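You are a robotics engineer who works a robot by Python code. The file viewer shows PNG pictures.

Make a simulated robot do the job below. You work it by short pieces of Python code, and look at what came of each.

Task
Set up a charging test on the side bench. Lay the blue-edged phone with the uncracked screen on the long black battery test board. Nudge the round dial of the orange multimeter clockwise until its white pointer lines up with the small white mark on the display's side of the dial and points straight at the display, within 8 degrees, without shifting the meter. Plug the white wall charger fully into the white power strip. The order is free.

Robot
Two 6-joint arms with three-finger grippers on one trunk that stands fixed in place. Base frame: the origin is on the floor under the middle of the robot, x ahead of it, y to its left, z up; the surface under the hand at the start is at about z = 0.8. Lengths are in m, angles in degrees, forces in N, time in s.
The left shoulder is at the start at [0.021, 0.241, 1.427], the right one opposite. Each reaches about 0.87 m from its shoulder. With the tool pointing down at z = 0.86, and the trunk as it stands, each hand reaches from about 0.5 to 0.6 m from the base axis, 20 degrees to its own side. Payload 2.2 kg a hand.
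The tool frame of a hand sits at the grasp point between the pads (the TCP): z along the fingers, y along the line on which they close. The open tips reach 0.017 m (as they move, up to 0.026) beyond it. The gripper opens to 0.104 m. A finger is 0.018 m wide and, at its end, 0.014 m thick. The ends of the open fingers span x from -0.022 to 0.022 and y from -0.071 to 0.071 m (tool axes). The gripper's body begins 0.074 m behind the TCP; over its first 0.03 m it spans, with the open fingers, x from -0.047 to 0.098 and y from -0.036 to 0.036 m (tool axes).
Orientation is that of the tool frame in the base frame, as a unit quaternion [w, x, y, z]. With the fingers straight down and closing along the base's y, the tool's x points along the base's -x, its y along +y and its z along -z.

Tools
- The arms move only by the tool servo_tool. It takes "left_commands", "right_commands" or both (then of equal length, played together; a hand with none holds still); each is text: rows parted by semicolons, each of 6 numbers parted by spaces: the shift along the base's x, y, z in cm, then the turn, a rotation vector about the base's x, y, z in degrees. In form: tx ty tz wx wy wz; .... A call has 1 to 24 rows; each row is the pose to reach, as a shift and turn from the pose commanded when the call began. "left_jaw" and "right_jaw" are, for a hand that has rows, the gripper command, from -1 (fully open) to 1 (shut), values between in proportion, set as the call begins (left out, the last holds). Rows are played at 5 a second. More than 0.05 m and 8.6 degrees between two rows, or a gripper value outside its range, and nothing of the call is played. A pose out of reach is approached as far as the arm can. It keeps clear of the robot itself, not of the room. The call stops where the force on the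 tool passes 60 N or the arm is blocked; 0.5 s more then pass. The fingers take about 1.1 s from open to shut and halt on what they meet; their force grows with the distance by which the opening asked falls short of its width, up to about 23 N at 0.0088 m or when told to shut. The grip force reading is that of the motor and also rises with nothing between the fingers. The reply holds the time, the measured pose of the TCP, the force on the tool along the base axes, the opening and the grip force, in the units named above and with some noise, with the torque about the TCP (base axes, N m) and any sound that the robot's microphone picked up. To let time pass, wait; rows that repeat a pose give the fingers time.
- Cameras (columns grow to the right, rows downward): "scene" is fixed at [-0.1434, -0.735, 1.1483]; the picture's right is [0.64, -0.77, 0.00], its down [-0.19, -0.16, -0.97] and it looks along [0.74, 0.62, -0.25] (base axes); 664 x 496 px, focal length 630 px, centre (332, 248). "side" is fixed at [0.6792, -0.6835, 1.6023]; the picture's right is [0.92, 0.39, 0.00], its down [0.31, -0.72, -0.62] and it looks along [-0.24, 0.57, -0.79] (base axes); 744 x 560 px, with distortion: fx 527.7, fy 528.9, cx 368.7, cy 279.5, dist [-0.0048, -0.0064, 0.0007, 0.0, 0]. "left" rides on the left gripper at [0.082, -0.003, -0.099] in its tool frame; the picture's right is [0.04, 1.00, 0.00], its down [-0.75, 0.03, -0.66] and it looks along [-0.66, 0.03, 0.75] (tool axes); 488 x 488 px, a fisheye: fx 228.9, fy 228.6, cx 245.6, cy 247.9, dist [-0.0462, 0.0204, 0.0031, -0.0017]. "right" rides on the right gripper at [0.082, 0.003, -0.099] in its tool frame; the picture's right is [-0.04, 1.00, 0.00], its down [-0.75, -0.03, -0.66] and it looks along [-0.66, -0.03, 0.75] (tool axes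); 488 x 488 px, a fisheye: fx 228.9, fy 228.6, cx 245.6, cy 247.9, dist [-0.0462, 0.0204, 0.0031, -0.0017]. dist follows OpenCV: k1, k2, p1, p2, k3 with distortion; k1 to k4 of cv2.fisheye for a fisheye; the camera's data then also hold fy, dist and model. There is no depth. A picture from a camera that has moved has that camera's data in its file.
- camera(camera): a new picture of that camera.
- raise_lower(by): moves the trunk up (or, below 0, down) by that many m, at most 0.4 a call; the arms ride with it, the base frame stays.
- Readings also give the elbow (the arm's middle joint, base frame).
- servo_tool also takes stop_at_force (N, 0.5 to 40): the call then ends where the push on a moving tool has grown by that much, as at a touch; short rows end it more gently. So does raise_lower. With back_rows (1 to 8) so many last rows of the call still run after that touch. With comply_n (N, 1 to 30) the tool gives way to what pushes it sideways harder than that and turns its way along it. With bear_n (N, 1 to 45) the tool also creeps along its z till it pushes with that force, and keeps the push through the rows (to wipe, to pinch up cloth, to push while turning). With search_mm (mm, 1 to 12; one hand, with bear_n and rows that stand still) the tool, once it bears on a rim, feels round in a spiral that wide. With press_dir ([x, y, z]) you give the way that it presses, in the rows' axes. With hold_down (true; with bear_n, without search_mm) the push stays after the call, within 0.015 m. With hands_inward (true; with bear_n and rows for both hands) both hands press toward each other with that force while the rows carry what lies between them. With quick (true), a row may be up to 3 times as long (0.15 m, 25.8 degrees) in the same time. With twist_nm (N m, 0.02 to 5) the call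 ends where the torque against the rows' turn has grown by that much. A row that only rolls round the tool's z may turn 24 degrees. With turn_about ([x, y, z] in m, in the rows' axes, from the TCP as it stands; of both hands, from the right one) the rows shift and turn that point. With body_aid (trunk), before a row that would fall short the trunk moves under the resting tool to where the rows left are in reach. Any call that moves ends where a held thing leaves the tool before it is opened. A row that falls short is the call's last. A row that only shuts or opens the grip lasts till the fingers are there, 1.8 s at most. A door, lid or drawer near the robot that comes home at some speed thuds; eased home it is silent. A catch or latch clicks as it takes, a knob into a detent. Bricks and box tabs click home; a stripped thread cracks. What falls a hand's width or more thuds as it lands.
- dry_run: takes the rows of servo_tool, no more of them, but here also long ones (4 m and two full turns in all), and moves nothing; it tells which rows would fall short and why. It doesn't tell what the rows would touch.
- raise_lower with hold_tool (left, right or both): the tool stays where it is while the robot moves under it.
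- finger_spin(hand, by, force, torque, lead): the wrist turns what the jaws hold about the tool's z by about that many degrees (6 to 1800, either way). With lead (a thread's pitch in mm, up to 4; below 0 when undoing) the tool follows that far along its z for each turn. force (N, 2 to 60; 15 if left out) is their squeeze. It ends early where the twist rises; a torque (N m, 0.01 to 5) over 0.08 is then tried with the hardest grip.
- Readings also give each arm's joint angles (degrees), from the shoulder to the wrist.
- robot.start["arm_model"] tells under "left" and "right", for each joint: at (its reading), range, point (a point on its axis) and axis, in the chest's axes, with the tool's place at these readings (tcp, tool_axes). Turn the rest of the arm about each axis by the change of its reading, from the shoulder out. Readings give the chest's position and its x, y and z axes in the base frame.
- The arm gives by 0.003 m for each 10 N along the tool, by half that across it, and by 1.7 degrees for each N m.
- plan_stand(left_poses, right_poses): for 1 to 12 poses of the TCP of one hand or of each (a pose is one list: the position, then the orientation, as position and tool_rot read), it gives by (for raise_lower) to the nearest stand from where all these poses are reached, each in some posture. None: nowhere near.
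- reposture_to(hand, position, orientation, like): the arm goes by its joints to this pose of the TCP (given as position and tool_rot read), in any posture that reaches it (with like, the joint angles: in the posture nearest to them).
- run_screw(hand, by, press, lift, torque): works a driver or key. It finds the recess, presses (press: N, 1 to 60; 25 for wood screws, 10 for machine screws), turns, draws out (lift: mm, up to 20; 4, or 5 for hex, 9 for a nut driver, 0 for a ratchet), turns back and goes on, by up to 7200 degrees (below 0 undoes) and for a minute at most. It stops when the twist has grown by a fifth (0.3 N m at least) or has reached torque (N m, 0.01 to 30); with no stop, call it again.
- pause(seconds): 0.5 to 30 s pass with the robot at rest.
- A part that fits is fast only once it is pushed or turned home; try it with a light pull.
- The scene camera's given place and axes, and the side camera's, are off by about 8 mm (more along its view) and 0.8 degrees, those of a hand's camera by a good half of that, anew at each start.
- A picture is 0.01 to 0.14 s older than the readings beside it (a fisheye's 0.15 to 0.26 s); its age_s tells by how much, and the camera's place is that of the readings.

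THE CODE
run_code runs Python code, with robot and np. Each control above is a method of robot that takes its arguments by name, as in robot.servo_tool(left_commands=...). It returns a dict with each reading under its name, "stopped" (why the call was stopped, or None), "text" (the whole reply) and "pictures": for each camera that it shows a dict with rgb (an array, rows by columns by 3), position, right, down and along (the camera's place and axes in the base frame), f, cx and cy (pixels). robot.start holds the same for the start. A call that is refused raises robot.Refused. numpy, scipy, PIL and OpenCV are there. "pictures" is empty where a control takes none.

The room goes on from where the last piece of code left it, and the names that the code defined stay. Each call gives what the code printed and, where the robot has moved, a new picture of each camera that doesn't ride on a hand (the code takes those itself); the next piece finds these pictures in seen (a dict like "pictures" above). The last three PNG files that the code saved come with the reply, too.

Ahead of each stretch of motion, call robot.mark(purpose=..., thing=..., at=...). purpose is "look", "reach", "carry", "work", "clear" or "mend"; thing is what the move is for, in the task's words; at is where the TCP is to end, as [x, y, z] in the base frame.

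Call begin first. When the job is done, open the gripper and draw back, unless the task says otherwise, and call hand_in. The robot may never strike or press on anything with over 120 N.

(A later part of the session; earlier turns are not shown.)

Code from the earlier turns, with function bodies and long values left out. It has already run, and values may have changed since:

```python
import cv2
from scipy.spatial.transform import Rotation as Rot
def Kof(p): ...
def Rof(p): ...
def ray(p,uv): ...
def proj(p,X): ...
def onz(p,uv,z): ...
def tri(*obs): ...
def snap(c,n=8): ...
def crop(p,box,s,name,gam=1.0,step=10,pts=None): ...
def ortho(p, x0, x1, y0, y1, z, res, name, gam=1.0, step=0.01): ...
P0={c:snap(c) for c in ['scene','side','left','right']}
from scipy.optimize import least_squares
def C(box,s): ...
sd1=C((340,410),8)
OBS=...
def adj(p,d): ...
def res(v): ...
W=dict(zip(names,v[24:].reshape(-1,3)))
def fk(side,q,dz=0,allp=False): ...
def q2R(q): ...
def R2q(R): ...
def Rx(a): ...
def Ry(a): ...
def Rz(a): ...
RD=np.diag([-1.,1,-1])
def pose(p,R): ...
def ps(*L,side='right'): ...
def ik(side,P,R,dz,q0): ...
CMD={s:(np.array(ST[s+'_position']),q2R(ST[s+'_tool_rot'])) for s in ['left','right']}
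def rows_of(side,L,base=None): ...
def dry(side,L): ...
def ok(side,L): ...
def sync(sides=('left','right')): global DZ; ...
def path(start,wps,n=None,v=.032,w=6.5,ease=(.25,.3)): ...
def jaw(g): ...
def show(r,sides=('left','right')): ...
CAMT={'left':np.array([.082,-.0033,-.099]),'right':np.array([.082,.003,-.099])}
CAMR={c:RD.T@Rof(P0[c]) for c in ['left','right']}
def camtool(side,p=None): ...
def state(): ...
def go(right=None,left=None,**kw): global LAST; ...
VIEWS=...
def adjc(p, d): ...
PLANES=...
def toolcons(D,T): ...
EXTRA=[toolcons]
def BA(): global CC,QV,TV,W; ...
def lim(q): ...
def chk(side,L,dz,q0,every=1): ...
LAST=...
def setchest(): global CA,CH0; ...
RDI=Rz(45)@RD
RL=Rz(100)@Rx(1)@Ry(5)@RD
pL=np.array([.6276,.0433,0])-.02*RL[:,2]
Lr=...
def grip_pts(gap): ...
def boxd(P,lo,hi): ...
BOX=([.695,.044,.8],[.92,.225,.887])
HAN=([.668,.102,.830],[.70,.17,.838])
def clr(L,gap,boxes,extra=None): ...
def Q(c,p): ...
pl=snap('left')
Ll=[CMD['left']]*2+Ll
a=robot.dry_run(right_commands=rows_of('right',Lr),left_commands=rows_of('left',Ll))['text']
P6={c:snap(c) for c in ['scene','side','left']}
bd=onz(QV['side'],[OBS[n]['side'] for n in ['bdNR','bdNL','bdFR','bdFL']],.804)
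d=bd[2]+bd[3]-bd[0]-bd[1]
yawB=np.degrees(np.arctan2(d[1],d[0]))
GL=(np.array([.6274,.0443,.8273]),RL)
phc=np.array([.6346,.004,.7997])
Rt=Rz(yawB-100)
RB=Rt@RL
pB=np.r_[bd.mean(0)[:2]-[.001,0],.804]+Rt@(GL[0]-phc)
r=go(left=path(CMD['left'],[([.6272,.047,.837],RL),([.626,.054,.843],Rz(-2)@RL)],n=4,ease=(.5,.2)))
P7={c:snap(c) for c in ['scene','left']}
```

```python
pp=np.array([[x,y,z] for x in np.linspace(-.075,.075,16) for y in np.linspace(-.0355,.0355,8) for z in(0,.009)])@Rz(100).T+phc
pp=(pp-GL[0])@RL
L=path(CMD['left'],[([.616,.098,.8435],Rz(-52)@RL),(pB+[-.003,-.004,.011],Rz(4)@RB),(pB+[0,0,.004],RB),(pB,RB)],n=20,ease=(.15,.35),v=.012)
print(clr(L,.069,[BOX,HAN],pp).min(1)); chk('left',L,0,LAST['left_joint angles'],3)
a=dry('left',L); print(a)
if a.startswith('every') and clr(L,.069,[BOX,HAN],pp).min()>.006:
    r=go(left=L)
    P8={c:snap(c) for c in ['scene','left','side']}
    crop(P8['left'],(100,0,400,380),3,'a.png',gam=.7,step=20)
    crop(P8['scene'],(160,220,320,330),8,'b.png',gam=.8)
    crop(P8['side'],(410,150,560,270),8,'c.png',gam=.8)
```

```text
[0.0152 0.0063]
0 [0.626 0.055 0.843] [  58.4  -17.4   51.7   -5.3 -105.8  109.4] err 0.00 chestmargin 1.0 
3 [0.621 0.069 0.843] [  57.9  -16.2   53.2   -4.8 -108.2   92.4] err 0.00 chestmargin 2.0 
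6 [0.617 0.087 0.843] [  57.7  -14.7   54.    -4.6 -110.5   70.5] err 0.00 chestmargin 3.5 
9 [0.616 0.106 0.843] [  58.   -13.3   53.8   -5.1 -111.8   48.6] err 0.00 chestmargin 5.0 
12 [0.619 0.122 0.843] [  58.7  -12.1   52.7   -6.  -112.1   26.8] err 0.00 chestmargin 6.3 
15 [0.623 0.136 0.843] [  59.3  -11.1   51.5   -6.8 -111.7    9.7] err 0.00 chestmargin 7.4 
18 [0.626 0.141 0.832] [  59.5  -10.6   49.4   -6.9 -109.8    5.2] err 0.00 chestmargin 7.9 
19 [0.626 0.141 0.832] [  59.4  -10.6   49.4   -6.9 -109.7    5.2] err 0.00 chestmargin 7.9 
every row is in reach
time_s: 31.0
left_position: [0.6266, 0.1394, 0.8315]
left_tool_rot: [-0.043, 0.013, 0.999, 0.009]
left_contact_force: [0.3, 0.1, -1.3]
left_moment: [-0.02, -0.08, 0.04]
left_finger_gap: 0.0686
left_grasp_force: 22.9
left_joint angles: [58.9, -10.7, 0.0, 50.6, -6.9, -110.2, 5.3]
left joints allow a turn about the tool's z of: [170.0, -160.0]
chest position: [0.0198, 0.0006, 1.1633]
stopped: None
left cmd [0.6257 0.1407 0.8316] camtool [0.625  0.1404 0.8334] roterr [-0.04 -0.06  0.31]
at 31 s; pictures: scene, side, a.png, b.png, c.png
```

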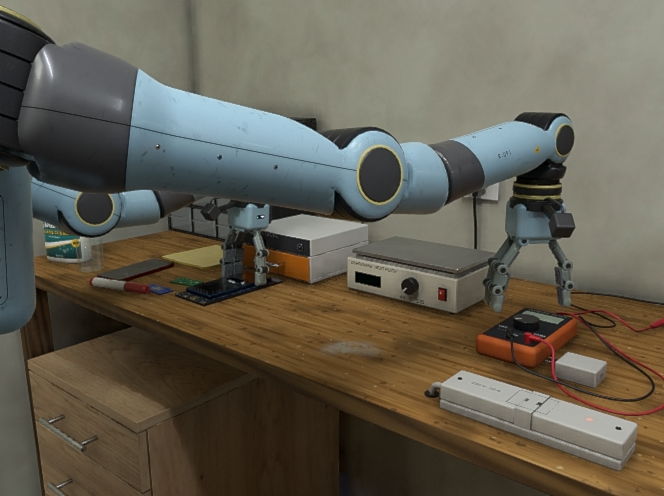

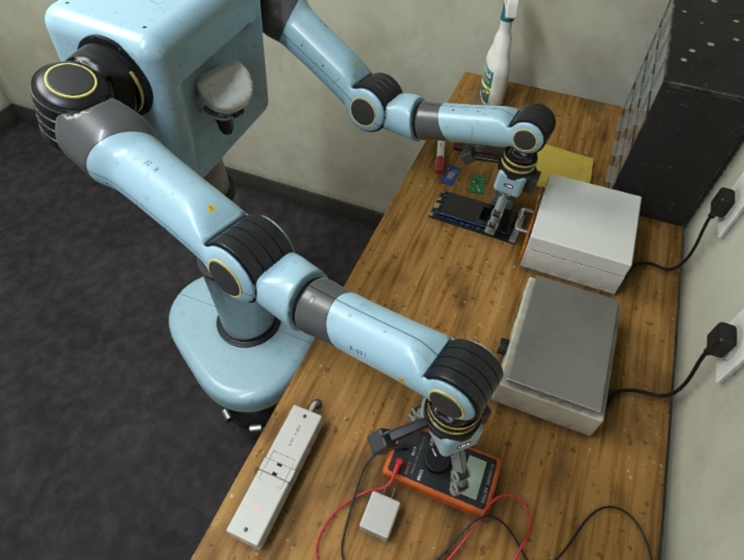

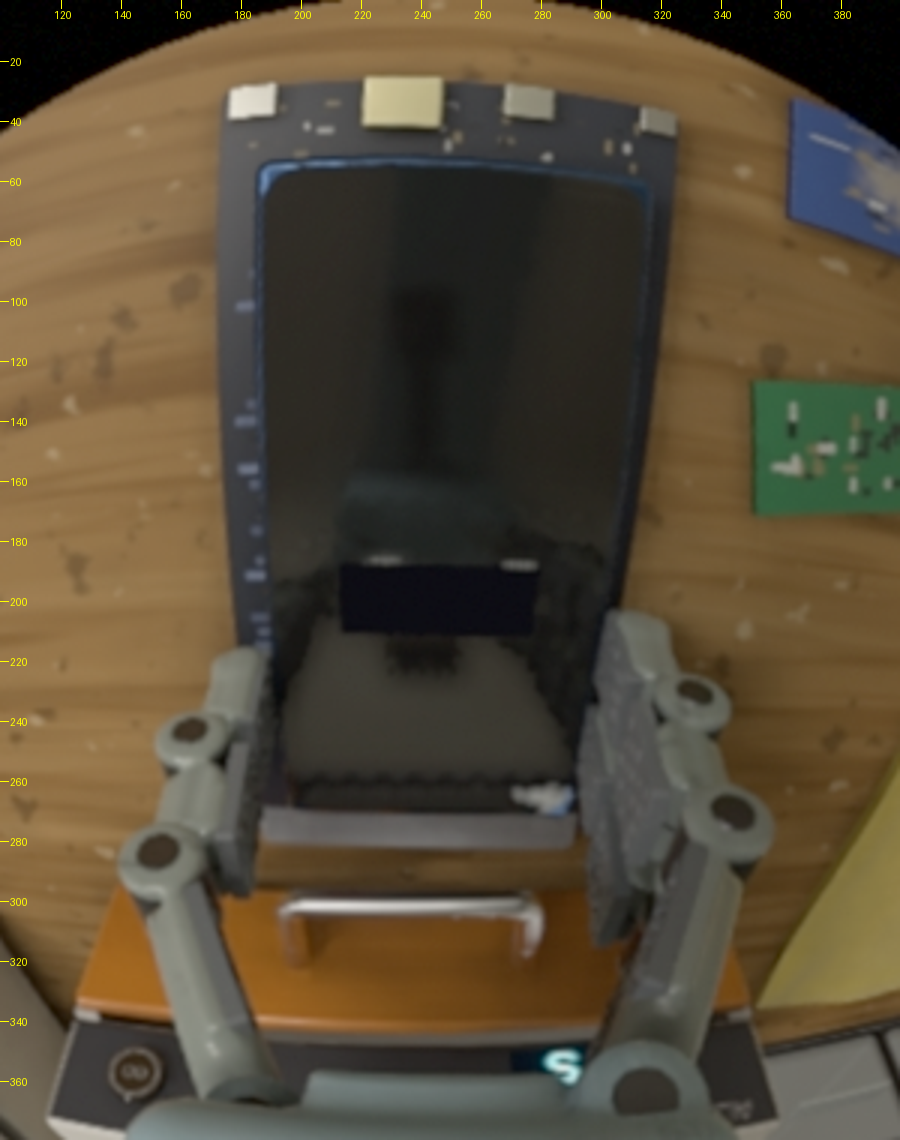

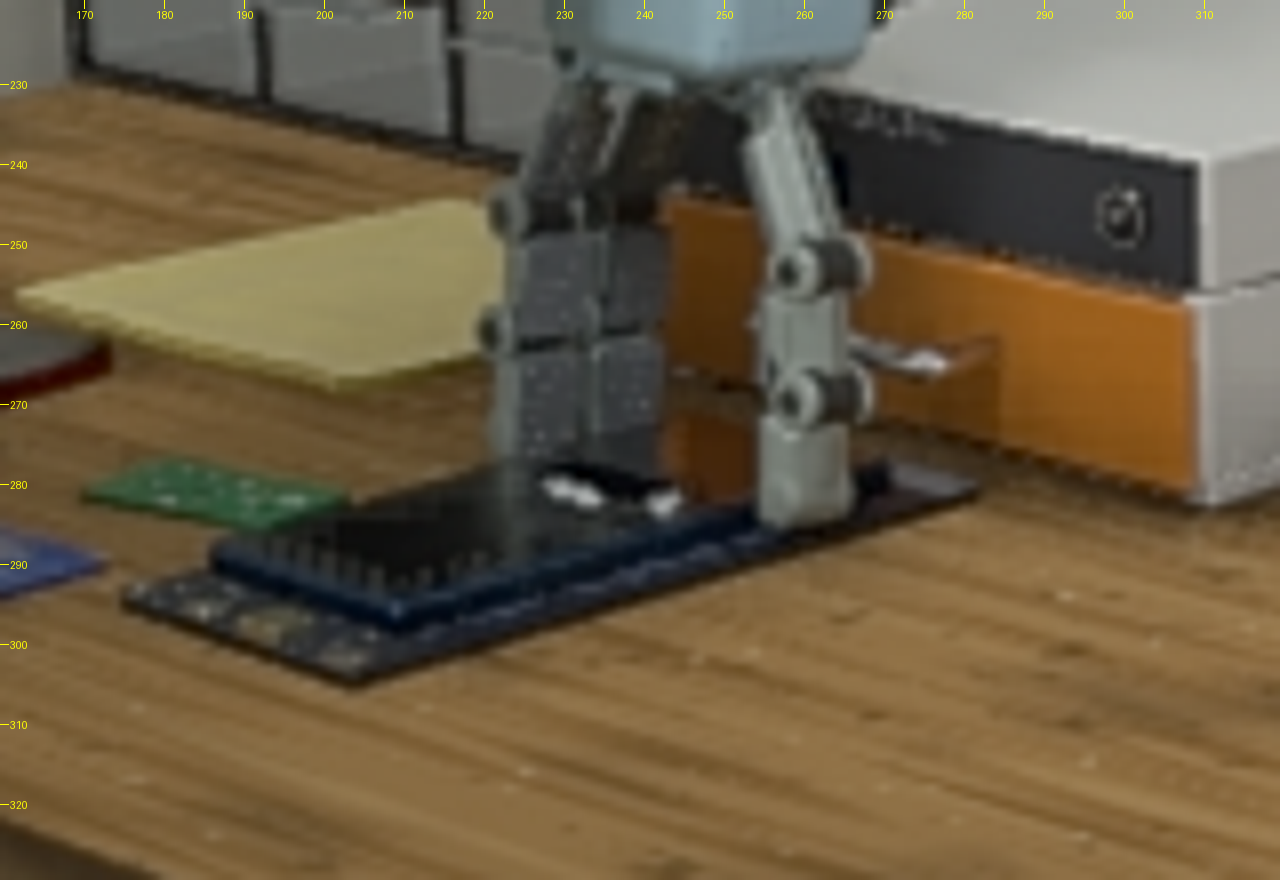

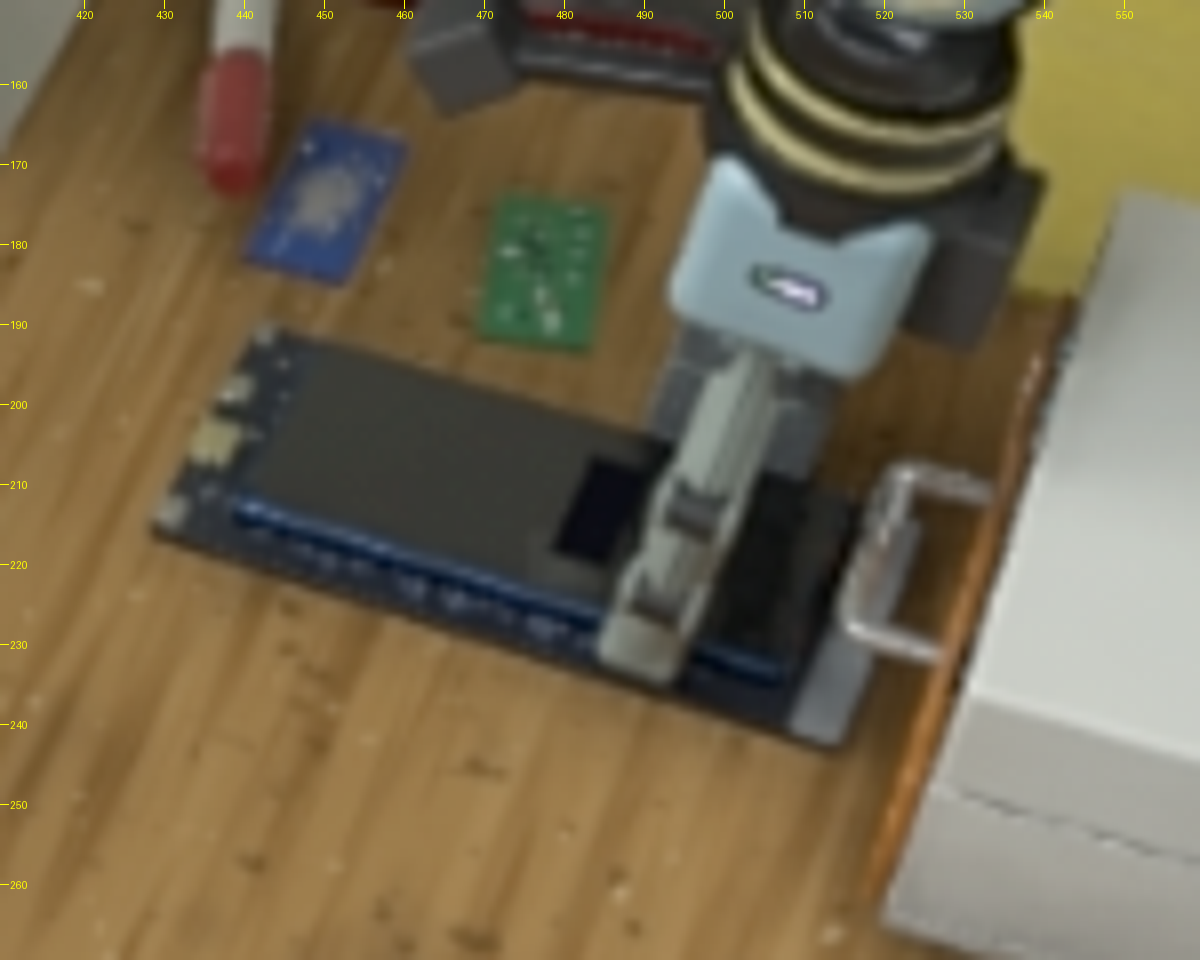

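```python
r=go(left=[(pB-[0,0,.0015],RB)]*2)
robot.mark(purpose='clear',thing='blue-edged phone',at=[.63,.21,.96])
r=go(left=[CMD['left']],left_jaw=jaw(.09))
L=path(CMD['left'],[(pB+[.002,0,.025],Ry(-5)@RB),([.63,.17,.91],Ry(-18)@RD),([.63,.21,.96],Ry(-34)@RD)],n=10)
print(clr(L,.104,[BOX,HAN]).min(1)); chk('left',L,0,LAST['left_joint angles'],2)
a=dry('left',L); print(a)
if a.startswith('every'):
    r=go(left=L,left_jaw=-1)
P9={c:snap(c) for c in ['scene','right','side','left']}
crop(P9['right'],(130,90,370,330),5,'a.png',gam=.6,step=10)
crop(P9['scene'],(465,240,615,395),7,'b.png',gam=.7)
crop(P9['side'],(360,390,520,550),7,'c.png',gam=.7)
```

```text
time_s: 31.5
left_position: [0.6265, 0.1398, 0.832]
left_tool_rot: [-0.043, 0.013, 0.999, 0.009]
left_contact_force: [0.5, 0.2, 0.7]
left_moment: [-0.05, -0.13, 0.0]
left_finger_gap: 0.0686
left_grasp_force: 22.9
left_joint angles: [59.0, -10.6, 0.0, 50.2, -6.8, -110.0, 5.3]
left joints allow a turn about the tool's z of: [170.0, -160.0]
chest position: [0.0196, 0.0006, 1.1633]
stopped: None
left cmd [0.6257 0.1407 0.8301] camtool [0.6262 0.1408 0.8315] roterr [-0.04 -0.06  0.31]
time_s: 32.3
left_position: [0.627, 0.1403, 0.832]
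left_tool_rot: [-0.042, 0.018, 0.999, 0.008]
left_contact_force: [0.1, 0.3, 0.0]
left_mean force: [-0.18, -0.12, 0.44]
left_moment: [-0.03, -0.02, -0.04]
left_finger_gap: 0.0905
left_grasp_force: 0.1
left_joint angles: [58.9, -10.6, 0.0, 50.3, -6.8, -110.0, 4.8]
left joints allow a turn about the tool's z of: [170.0, -160.0]
chest position: [0.0198, 0.0006, 1.1633]
stopped: None
left cmd [0.6257 0.1407 0.8301] camtool [0.625  0.1416 0.831 ] roterr [-0.18 -0.16 -0.26]
[0.0252 0.0292]
0 [0.626 0.141 0.836] [  58.9  -10.8   51.2   -7.2 -110.     5. ] err 0.00 chestmargin 7.6 
2 [0.629 0.143 0.871] [  54.9  -11.7   65.5   -9.8 -112.1    3.3] err 0.00 chestmargin 5.9 
4 [0.63  0.164 0.901] [  49.9  -10.6   80.2   -9.9 -110.7    1.8] err 0.00 chestmargin 6.1 
6 [0.63  0.188 0.934] [  46.2   -8.6   92.1   -8.7 -107.8   -0.3] err 0.00 chestmargin 7.4 
8 [0.63  0.207 0.957] [  44.3   -6.1   98.7   -6.3 -105.2   -1. ] err 0.00 chestmargin 9.5 
9 [0.63 0.21 0.96] [  44.1   -5.7   99.4   -5.9 -104.8   -1. ] err 0.00 chestmargin 9.8 
every row is in reach
time_s: 34.7
left_position: [0.6328, 0.2113, 0.9597]
left_tool_rot: [0.294, 0.002, 0.956, 0.001]
left_contact_force: [-1.0, 1.1, 0.8]
left_moment: [-0.01, 0.02, 0.02]
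left_finger_gap: 0.104
left_grasp_force: 0.0
left_joint angles: [43.9, -5.3, 0.0, 99.6, -5.4, -104.6, -1.2]
left joints allow a turn about the tool's z of: [170.0, -170.0]
chest position: [0.0197, 0.0008, 1.1632]
stopped: None
left cmd [0.63 0.21 0.96] camtool [0.6308 0.2124 0.9591] roterr [ 0.18 -0.19 -0.19]
at 35 s; pictures: scene, side, a.png, b.png, c.png
```

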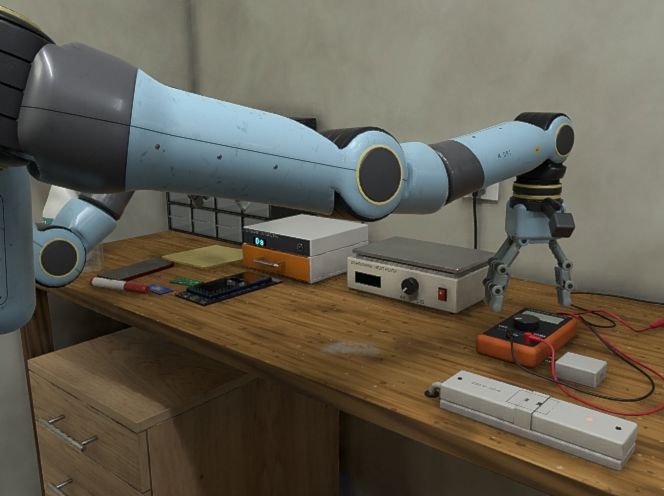

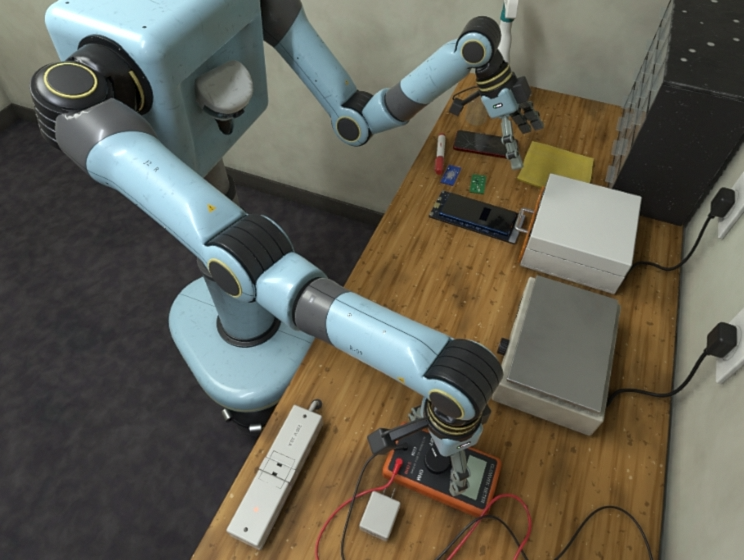

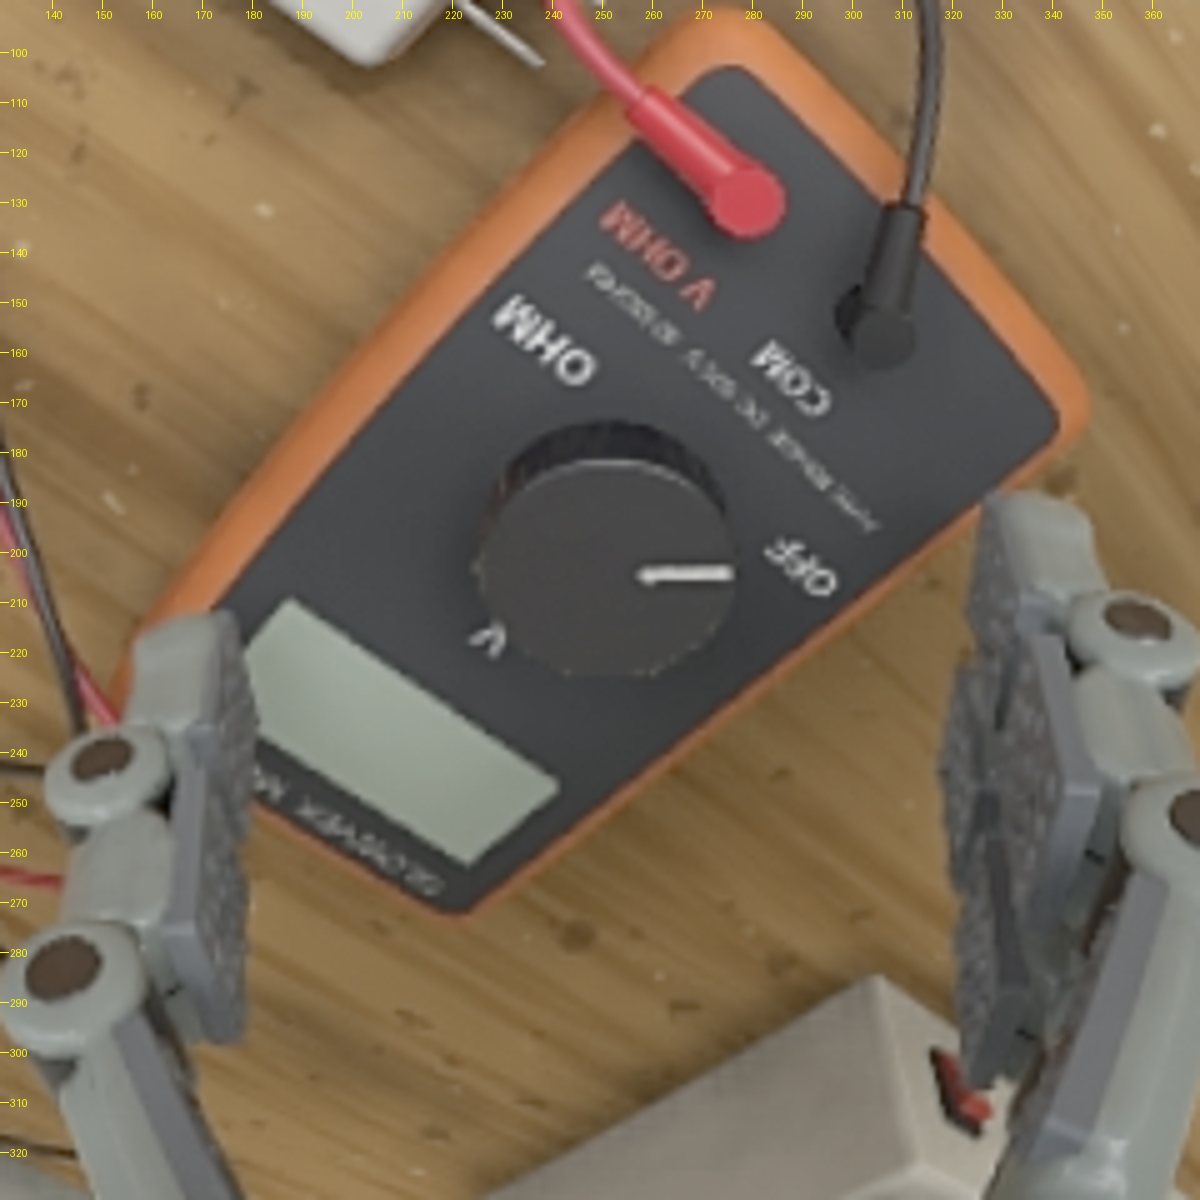

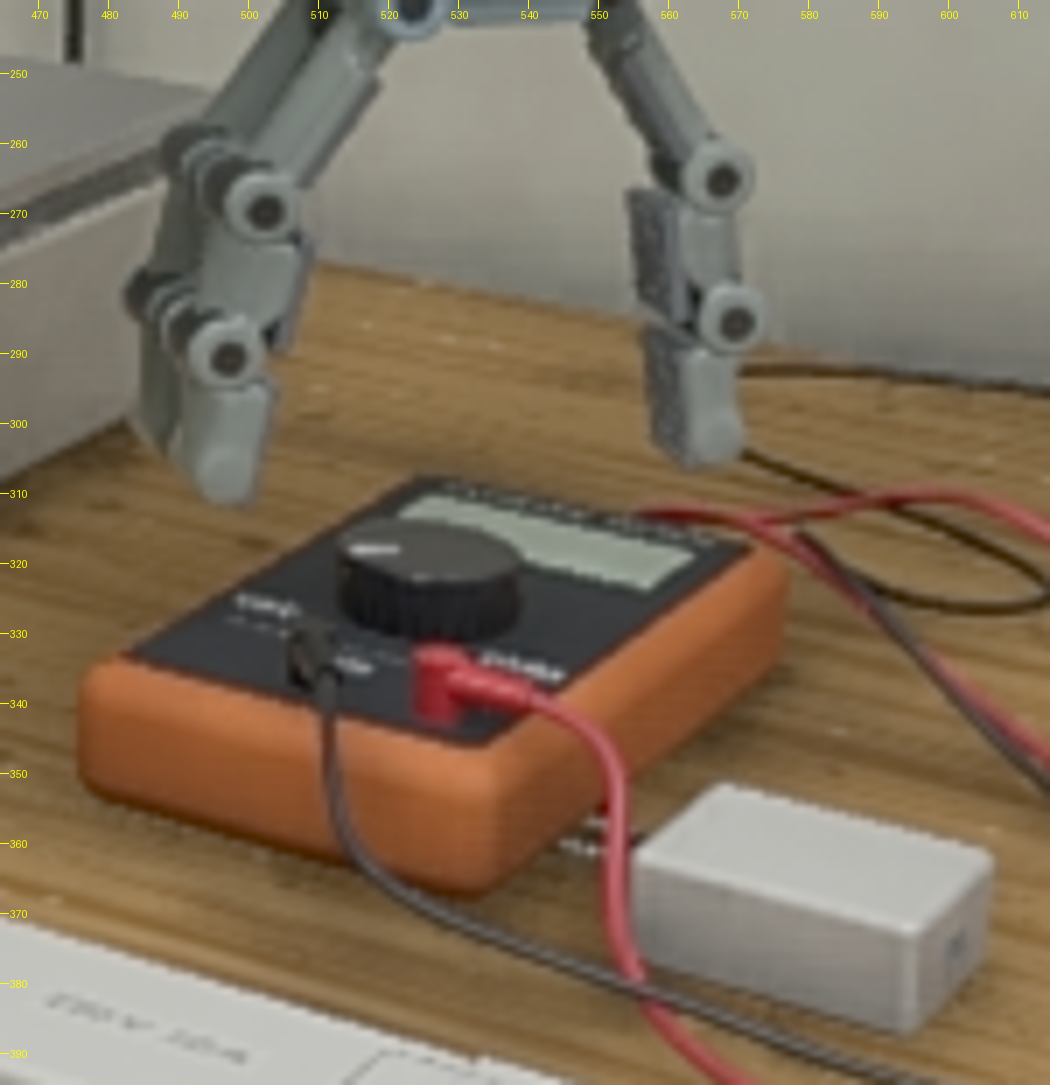

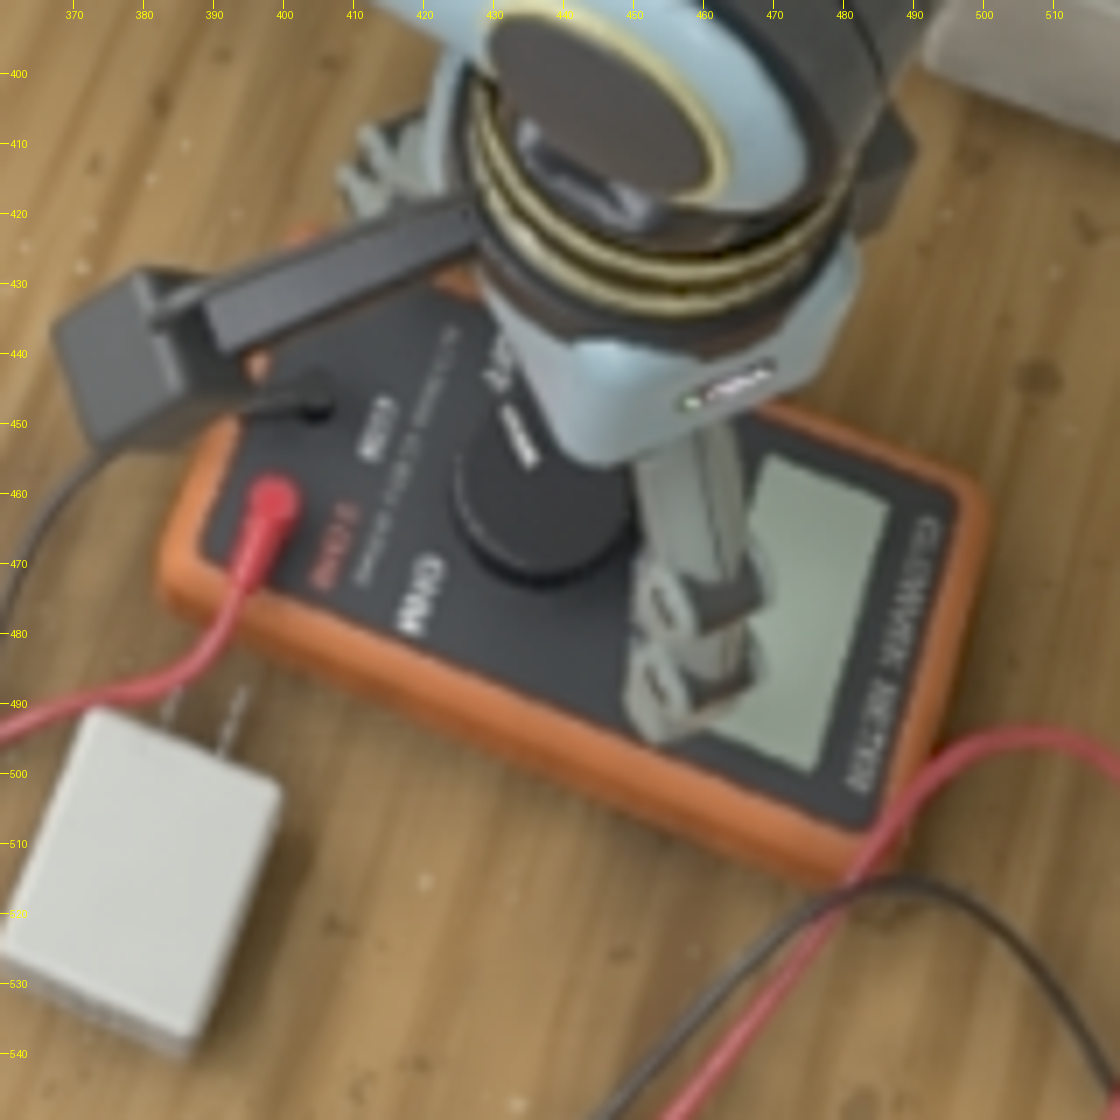

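```python
VIEWS['r2']=('right',P9['right'])
rc=C((130,90),5); sc=C((465,240),7)
OBS['dispNL']['r2']=rc(561,787); OBS['dispFL']['r2']=rc(470,867); OBS['dispNR']['r2']=rc(291,597); OBS['ptr']['r2']=rc(686,574); OBS['redplug']['r2']=rc(749,205)
OBS.update({'t2d':{'scene':sc(736,321),'r2':rc(102,759)},'t2m':{'scene':sc(722,179),'r2':rc(63,971)},
'f2d':{'scene':sc(229,357),'r2':rc(1139,623)},'f2m':{'scene':sc(265,212),'r2':rc(1208,818)},
'V':{'side':sd1(909,472),'r2':rc(489,640)}})
PLANES.append(['dispNL','dispFL','dispNR','dispFR','V'])
def tc2(D,T):
    t=lambda n:T['r2'][1].T@(D[n]-T['r2'][0]); r=[]
    for j in 'dm':
        a,b=t('t2'+j),t('f2'+j); r+=[(a[1]+b[1])/.0007,(a[2]-b[2])/.0007,(a[0]-.0102)/.0005,(b[0]-.0231)/.0005]
    return r
EXTRA.append(tc2)
BA()
for n in ['screwL','screwR','slotL','slotR','chNL','chFL','chFR','chNR','ptr','V','dispNL','dispNR','redplug','spot1']: print(n,W[n])
print('tool',TV['r2'],LAST['right_position'])
ortho(QV['r2'],.63,.72,-.445,-.355,W['ptr'][2]-.0005,.0001,'a.png',gam=.5,step=.005)
rim=onz(QV['r2'],[rc(*p) for p in [(610,458),(560,465),(660,466),(700,487),(735,545),(735,590),(705,645),(660,672),(600,678),(545,668),(500,620),(478,570),(490,515)]],W['ptr'][2]-.0005)
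f=least_squares(lambda c:np.linalg.norm(rim[:,:2]-c[:2],axis=1)-c[2],[.67,-.4,.018]); print(f.x,f.fun)
```

```text
scene [-0.0029 -0.0059 -0.012 ] [ 0.4064 -0.3783  0.4178]
side [ 0.0015 -0.0006 -0.0044] [-0.0536  0.2586  0.2086]
left [ 0.0022 -0.0027 -0.0053] [ 0.2354  0.1661 -0.1054]
right [-0.0028  0.0013  0.0007] [0.0193 0.0299 0.4075]
left [ 0.0001 -0.0001 -0.    ] [ 0.0248  0.0197 -0.013 ]
right [ 0.0006 -0.0001 -0.0001] [0.1797 0.0423 0.0539]
r1 [-0.0004  0.0002  0.0002] [-0.2449 -0.0231 -0.0275]
r2 [-0.     -0.0001 -0.0001] [ 0.0126  0.0046 -0.0055]
big faceNR {'scene': [-1.0, -0.1], 'right': [-0.3, 0.1], 'side': [-0.0, 0.3]}
big phNR {'scene': [-0.3, 0.2], 'right': [1.2, 0.7], 'side': [0.3, 0.1], 'r1': [-0.4, -0.1]}
big grNR {'scene': [1.0, 0.1], 'left': [0.1, -0.2], 'side': [-0.0, -0.2]}
screwL [ 0.4598 -0.4118  0.8314]
screwR [ 0.4597 -0.5885  0.8314]
slotL [ 0.4598 -0.4932  0.8314]
slotR [ 0.4596 -0.5075  0.8313]
chNL [ 0.5987 -0.4714  0.8215]
chFL [ 0.6414 -0.4713  0.8212]
chFR [ 0.6415 -0.5222  0.8207]
chNR [ 0.5991 -0.5217  0.82  ]
ptr [ 0.663 -0.392  0.843]
V [ 0.6974 -0.4001  0.8295]
dispNL [ 0.713  -0.3707  0.8293]
dispNR [ 0.7123 -0.4295  0.8294]
redplug [ 0.6201 -0.4238  0.8413]
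spot1 [ 0.4073 -0.5524  0.799 ]
tool (array([ 0.6713, -0.401 ,  0.8829]), array([[-0.7059, -0.7083, -0.0026],
       [-0.7083,  0.7059,  0.0021],
       [ 0.0003,  0.0033, -1.    ]])) [0.671, -0.4016, 0.8842]
[ 0.6706 -0.3998  0.0183] [-0.0002  0.0001 -0.0001  0.0001 -0.0002 -0.0002  0.0003  0.0003 -0.0003
  0.0003 -0.0009  0.0001  0.0007]
at 35 s; pictures: a.png
```

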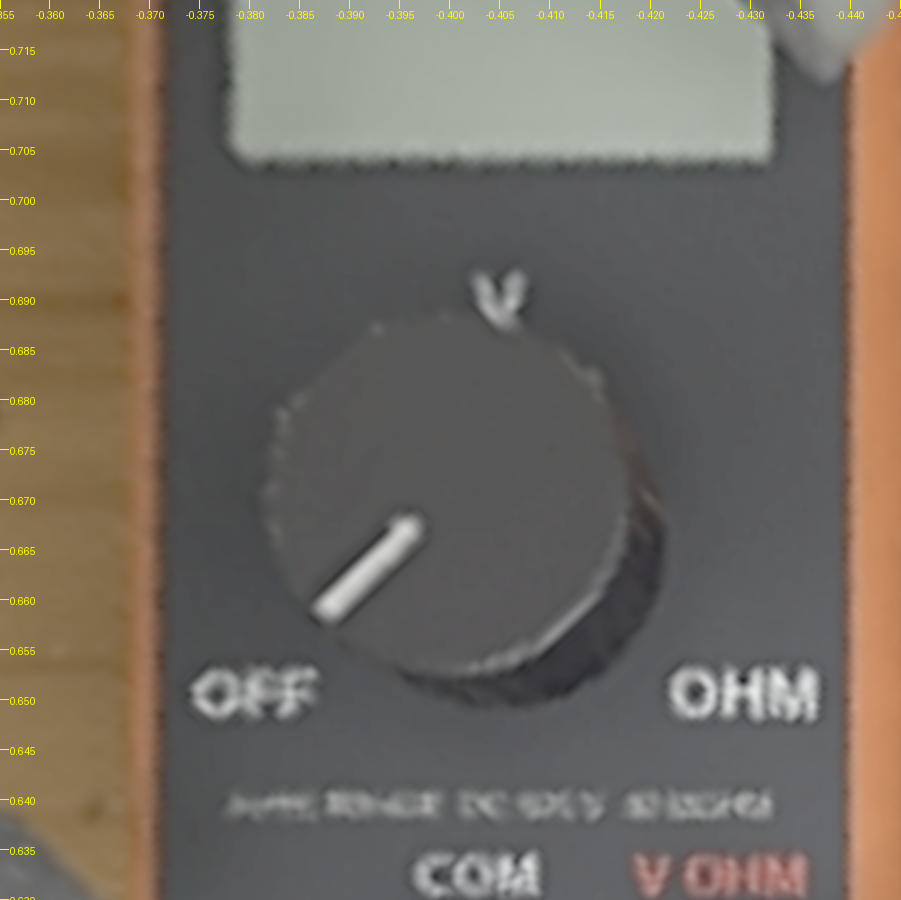

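```python
DIAL=np.array([.6707,-.4000]); zD=.8577
CMD['right']=(np.array([.6713,-.4011,.8835]),Rot.from_rotvec(np.radians([.1,.15,.14])).as_matrix()@RDI)
robot.mark(purpose='reach',thing='round dial of the orange multimeter',at=[*DIAL.tolist(),zD])
r=go(right=path(CMD['right'],[(np.r_[DIAL,zD],RDI)],n=5,ease=(.4,.5)),right_jaw=jaw(.046))
P10={c:snap(c) for c in ['scene','right','side']}
def TQ(p):
    # the right hand camera, calibrated, in the tool's own frame
    q=dict(p); q['position']=CAMT['right'].copy(); q['right'],q['down'],q['along']=CAMR['right'].T
    return adjc(q,CC['right'])
zt=state()['right'][0][2]-.8425; print(zt)
a=np.radians(np.arange(0,360,15)); circ=np.c_[.018*np.cos(a),.018*np.sin(a),np.full(len(a),zt)]
crop(P10['right'],(170,150,340,310),7,'a.png',gam=.6,pts=proj(TQ(P10['right']),np.r_[circ,[[0,0,zt]]]))
crop(P10['scene'],(475,270,585,370),10,'b.png',gam=.7)
```

```text
time_s: 35.9
right_position: [0.6703, -0.4003, 0.8584]
right_tool_rot: [0.0, -0.38, 0.925, -0.002]
right_contact_force: [0.8, 0.7, -0.6]
right_moment: [0.01, -0.02, 0.0]
right_finger_gap: 0.0455
right_grasp_force: 0.0
right_joint angles: [71.8, 14.4, 0.0, 29.5, 5.3, -97.2, -57.3]
right joints allow a turn about the tool's z of: [230.0, -110.0]
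chest position: [0.0198, 0.0006, 1.1633]
stopped: None
right cmd [ 0.6707 -0.4     0.8577] camtool [ 0.6689 -0.4011  0.8593] roterr [-0.21 -0.09 -0.33]
0.016360565862132637
at 36 s; pictures: scene, side, a.png, b.png
```

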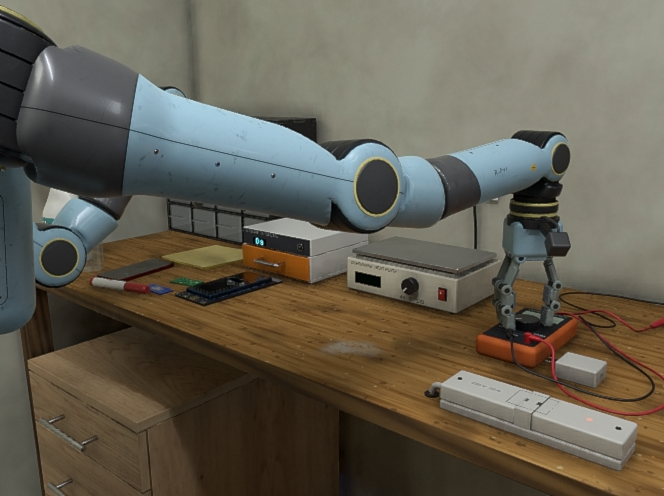

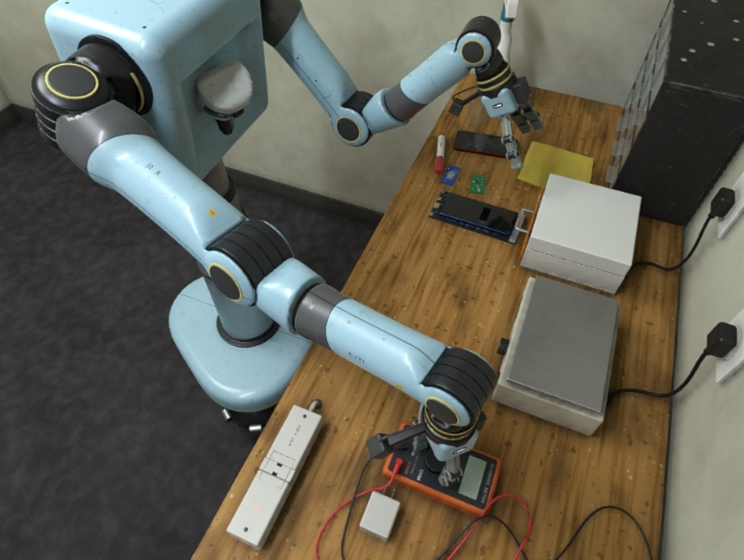

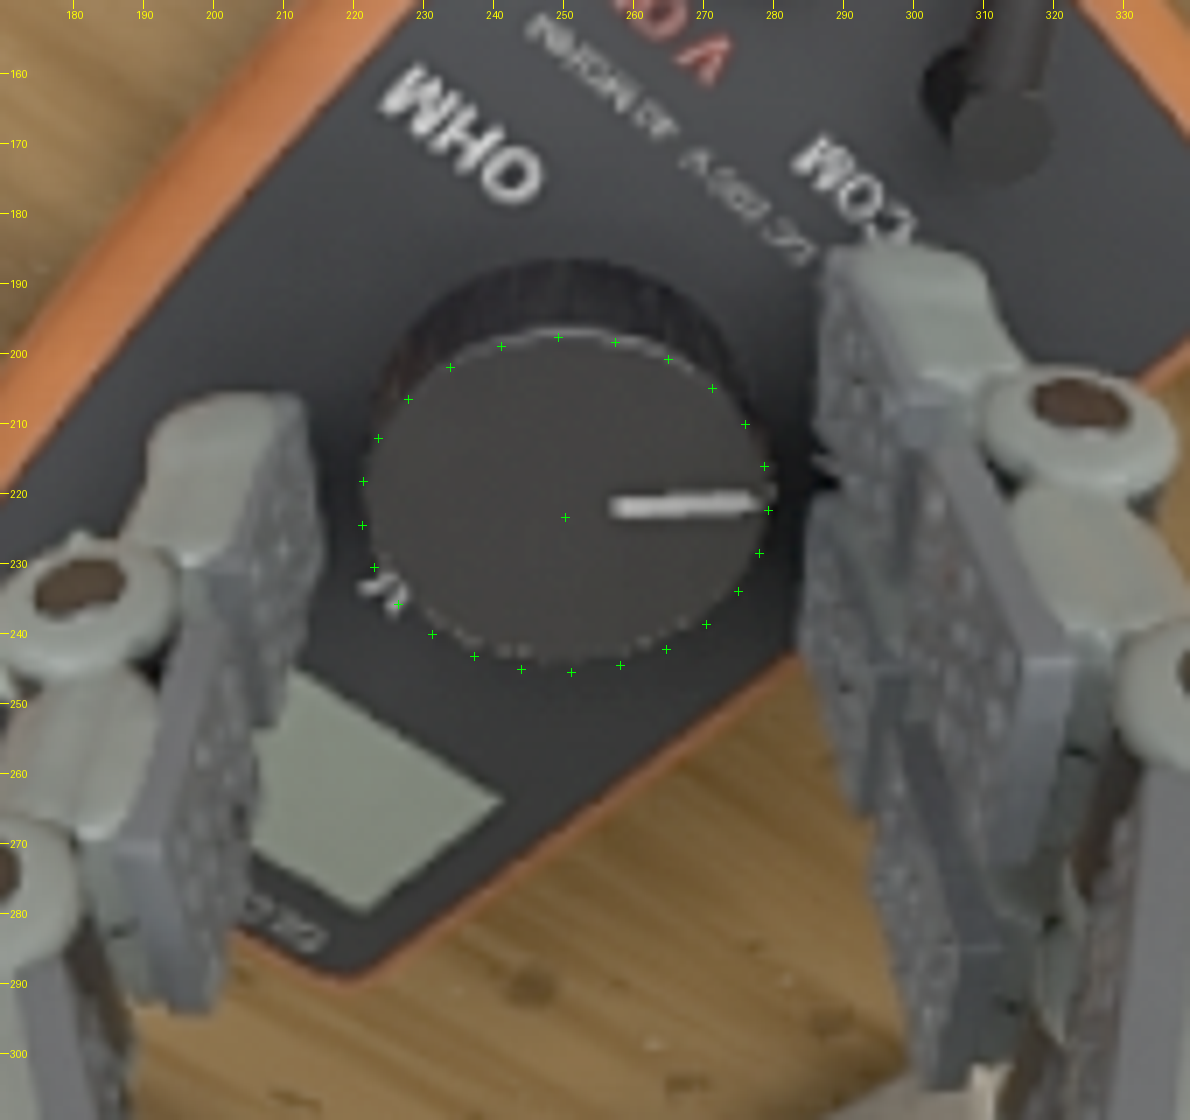

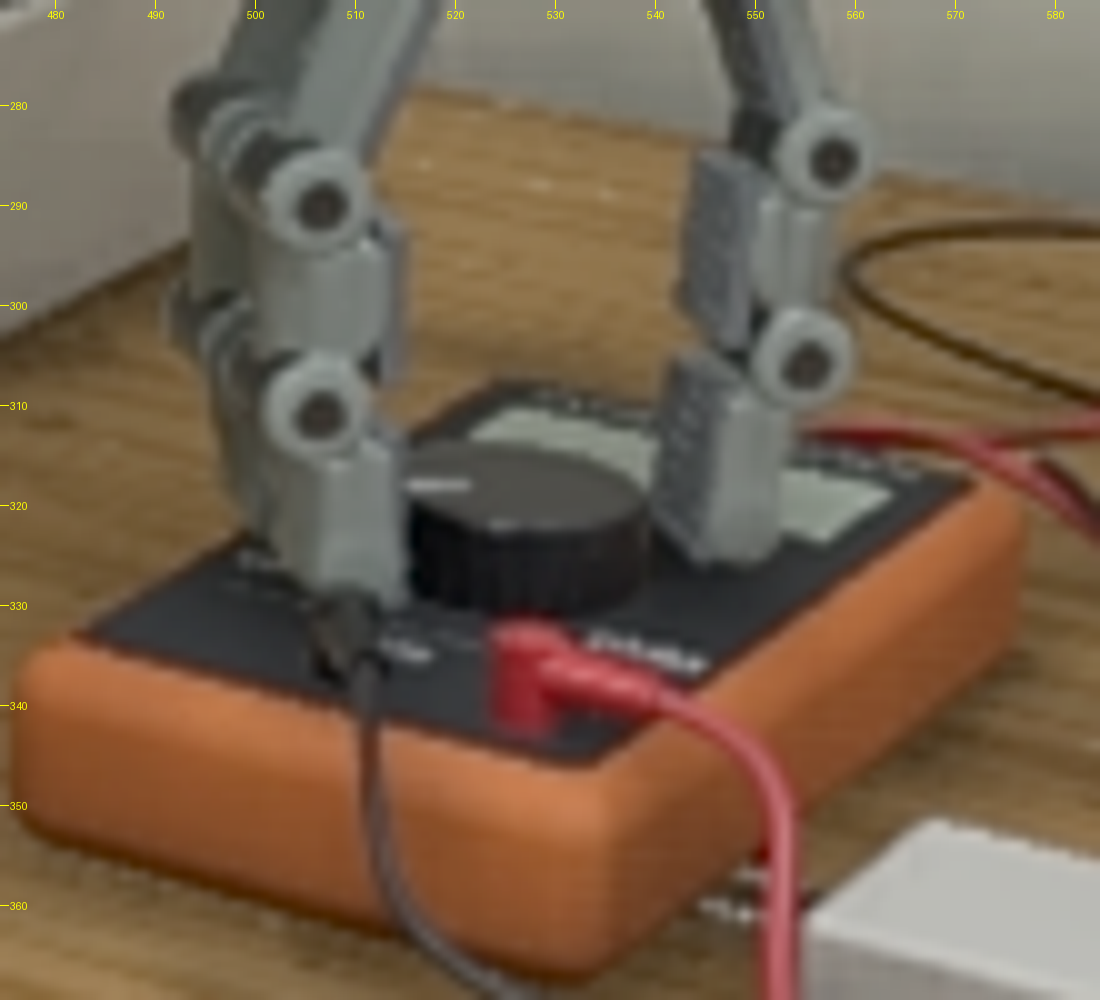

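```python
robot.mark(purpose='work',thing='round dial of the orange multimeter',at=[*DIAL.tolist(),zD])
pD=np.r_[DIAL-[.0003,.0003],zD]
r=go(right=[(pD,RDI)],right_jaw=jaw(.031))
r=go(right=path(CMD['right'],[(pD,Rz(-35)@RDI)],n=6,ease=(.3,.15)))
def meter_shift(p):
    out=[]
    for c,box in [('side',(380,420,425,485)),('scene',(474,330,545,370))]:
        A=cv2.cvtColor(P0[c]['rgb'],cv2.COLOR_RGB2LAB)[box[1]:box[3],box[0]:box[2],1].astype(np.float32)
        B=cv2.cvtColor(p[c]['rgb'],cv2.COLOR_RGB2LAB)[box[1]:box[3],box[0]:box[2],1].astype(np.float32)
        try: cc,M=cv2.findTransformECC(A,B,np.eye(2,3,dtype=np.float32),cv2.MOTION_TRANSLATION); out.append((c,round(cc,2),M[:,2].round(2)))
        except Exception as e: out.append((c,None))
    return out
P11={c:snap(c) for c in ['scene','right','side']}; print(meter_shift(P11))
ortho(Q('right',P11['right']),.61,.73,-.46,-.34,.8425,.00012,'a.png',gam=.5,step=.01)
crop(P11['scene'],(475,270,585,370),10,'b.png',gam=.7)
```

```text
time_s: 36.7
right_position: [0.6703, -0.4005, 0.8587]
right_tool_rot: [0.001, -0.38, 0.925, -0.002]
right_contact_force: [2.7, -0.9, 2.1]
right_moment: [0.07, 0.08, 0.03]
right_finger_gap: 0.0353
right_grasp_force: 11.4
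right_joint angles: [71.7, 14.4, 0.0, 29.9, 5.5, -97.4, -57.3]
right joints allow a turn about the tool's z of: [230.0, -110.0]
chest position: [0.0199, 0.0007, 1.1633]
stopped: None
right cmd [ 0.6704 -0.4003  0.8577] camtool [ 0.6688 -0.4013  0.8597] roterr [-0.17 -0.19 -0.33]
time_s: 38.6
right_position: [0.6703, -0.4007, 0.8587]
right_tool_rot: [-0.002, -0.087, 0.996, -0.002]
right_contact_force: [-2.0, -0.1, 1.9]
right_moment: [-0.01, 0.0, 0.0]
right_finger_gap: 0.0353
right_grasp_force: 11.4
right_joint angles: [72.3, 14.4, 0.0, 28.6, 5.2, -96.9, -22.7]
right joints allow a turn about the tool's z of: [190.0, -150.0]
chest position: [0.0216, 0.0003, 1.1635]
stopped: None
right cmd [ 0.6704 -0.4003  0.8577] camtool [ 0.6692 -0.4006  0.8602] roterr [-0.25  0.21 -0.02]
[('side', 0.99, array([-0.55,  0.01], dtype=float32)), ('scene', 0.93, array([-0.06,  0.18], dtype=float32))]
at 39 s; pictures: scene, side, a.png, b.png
```

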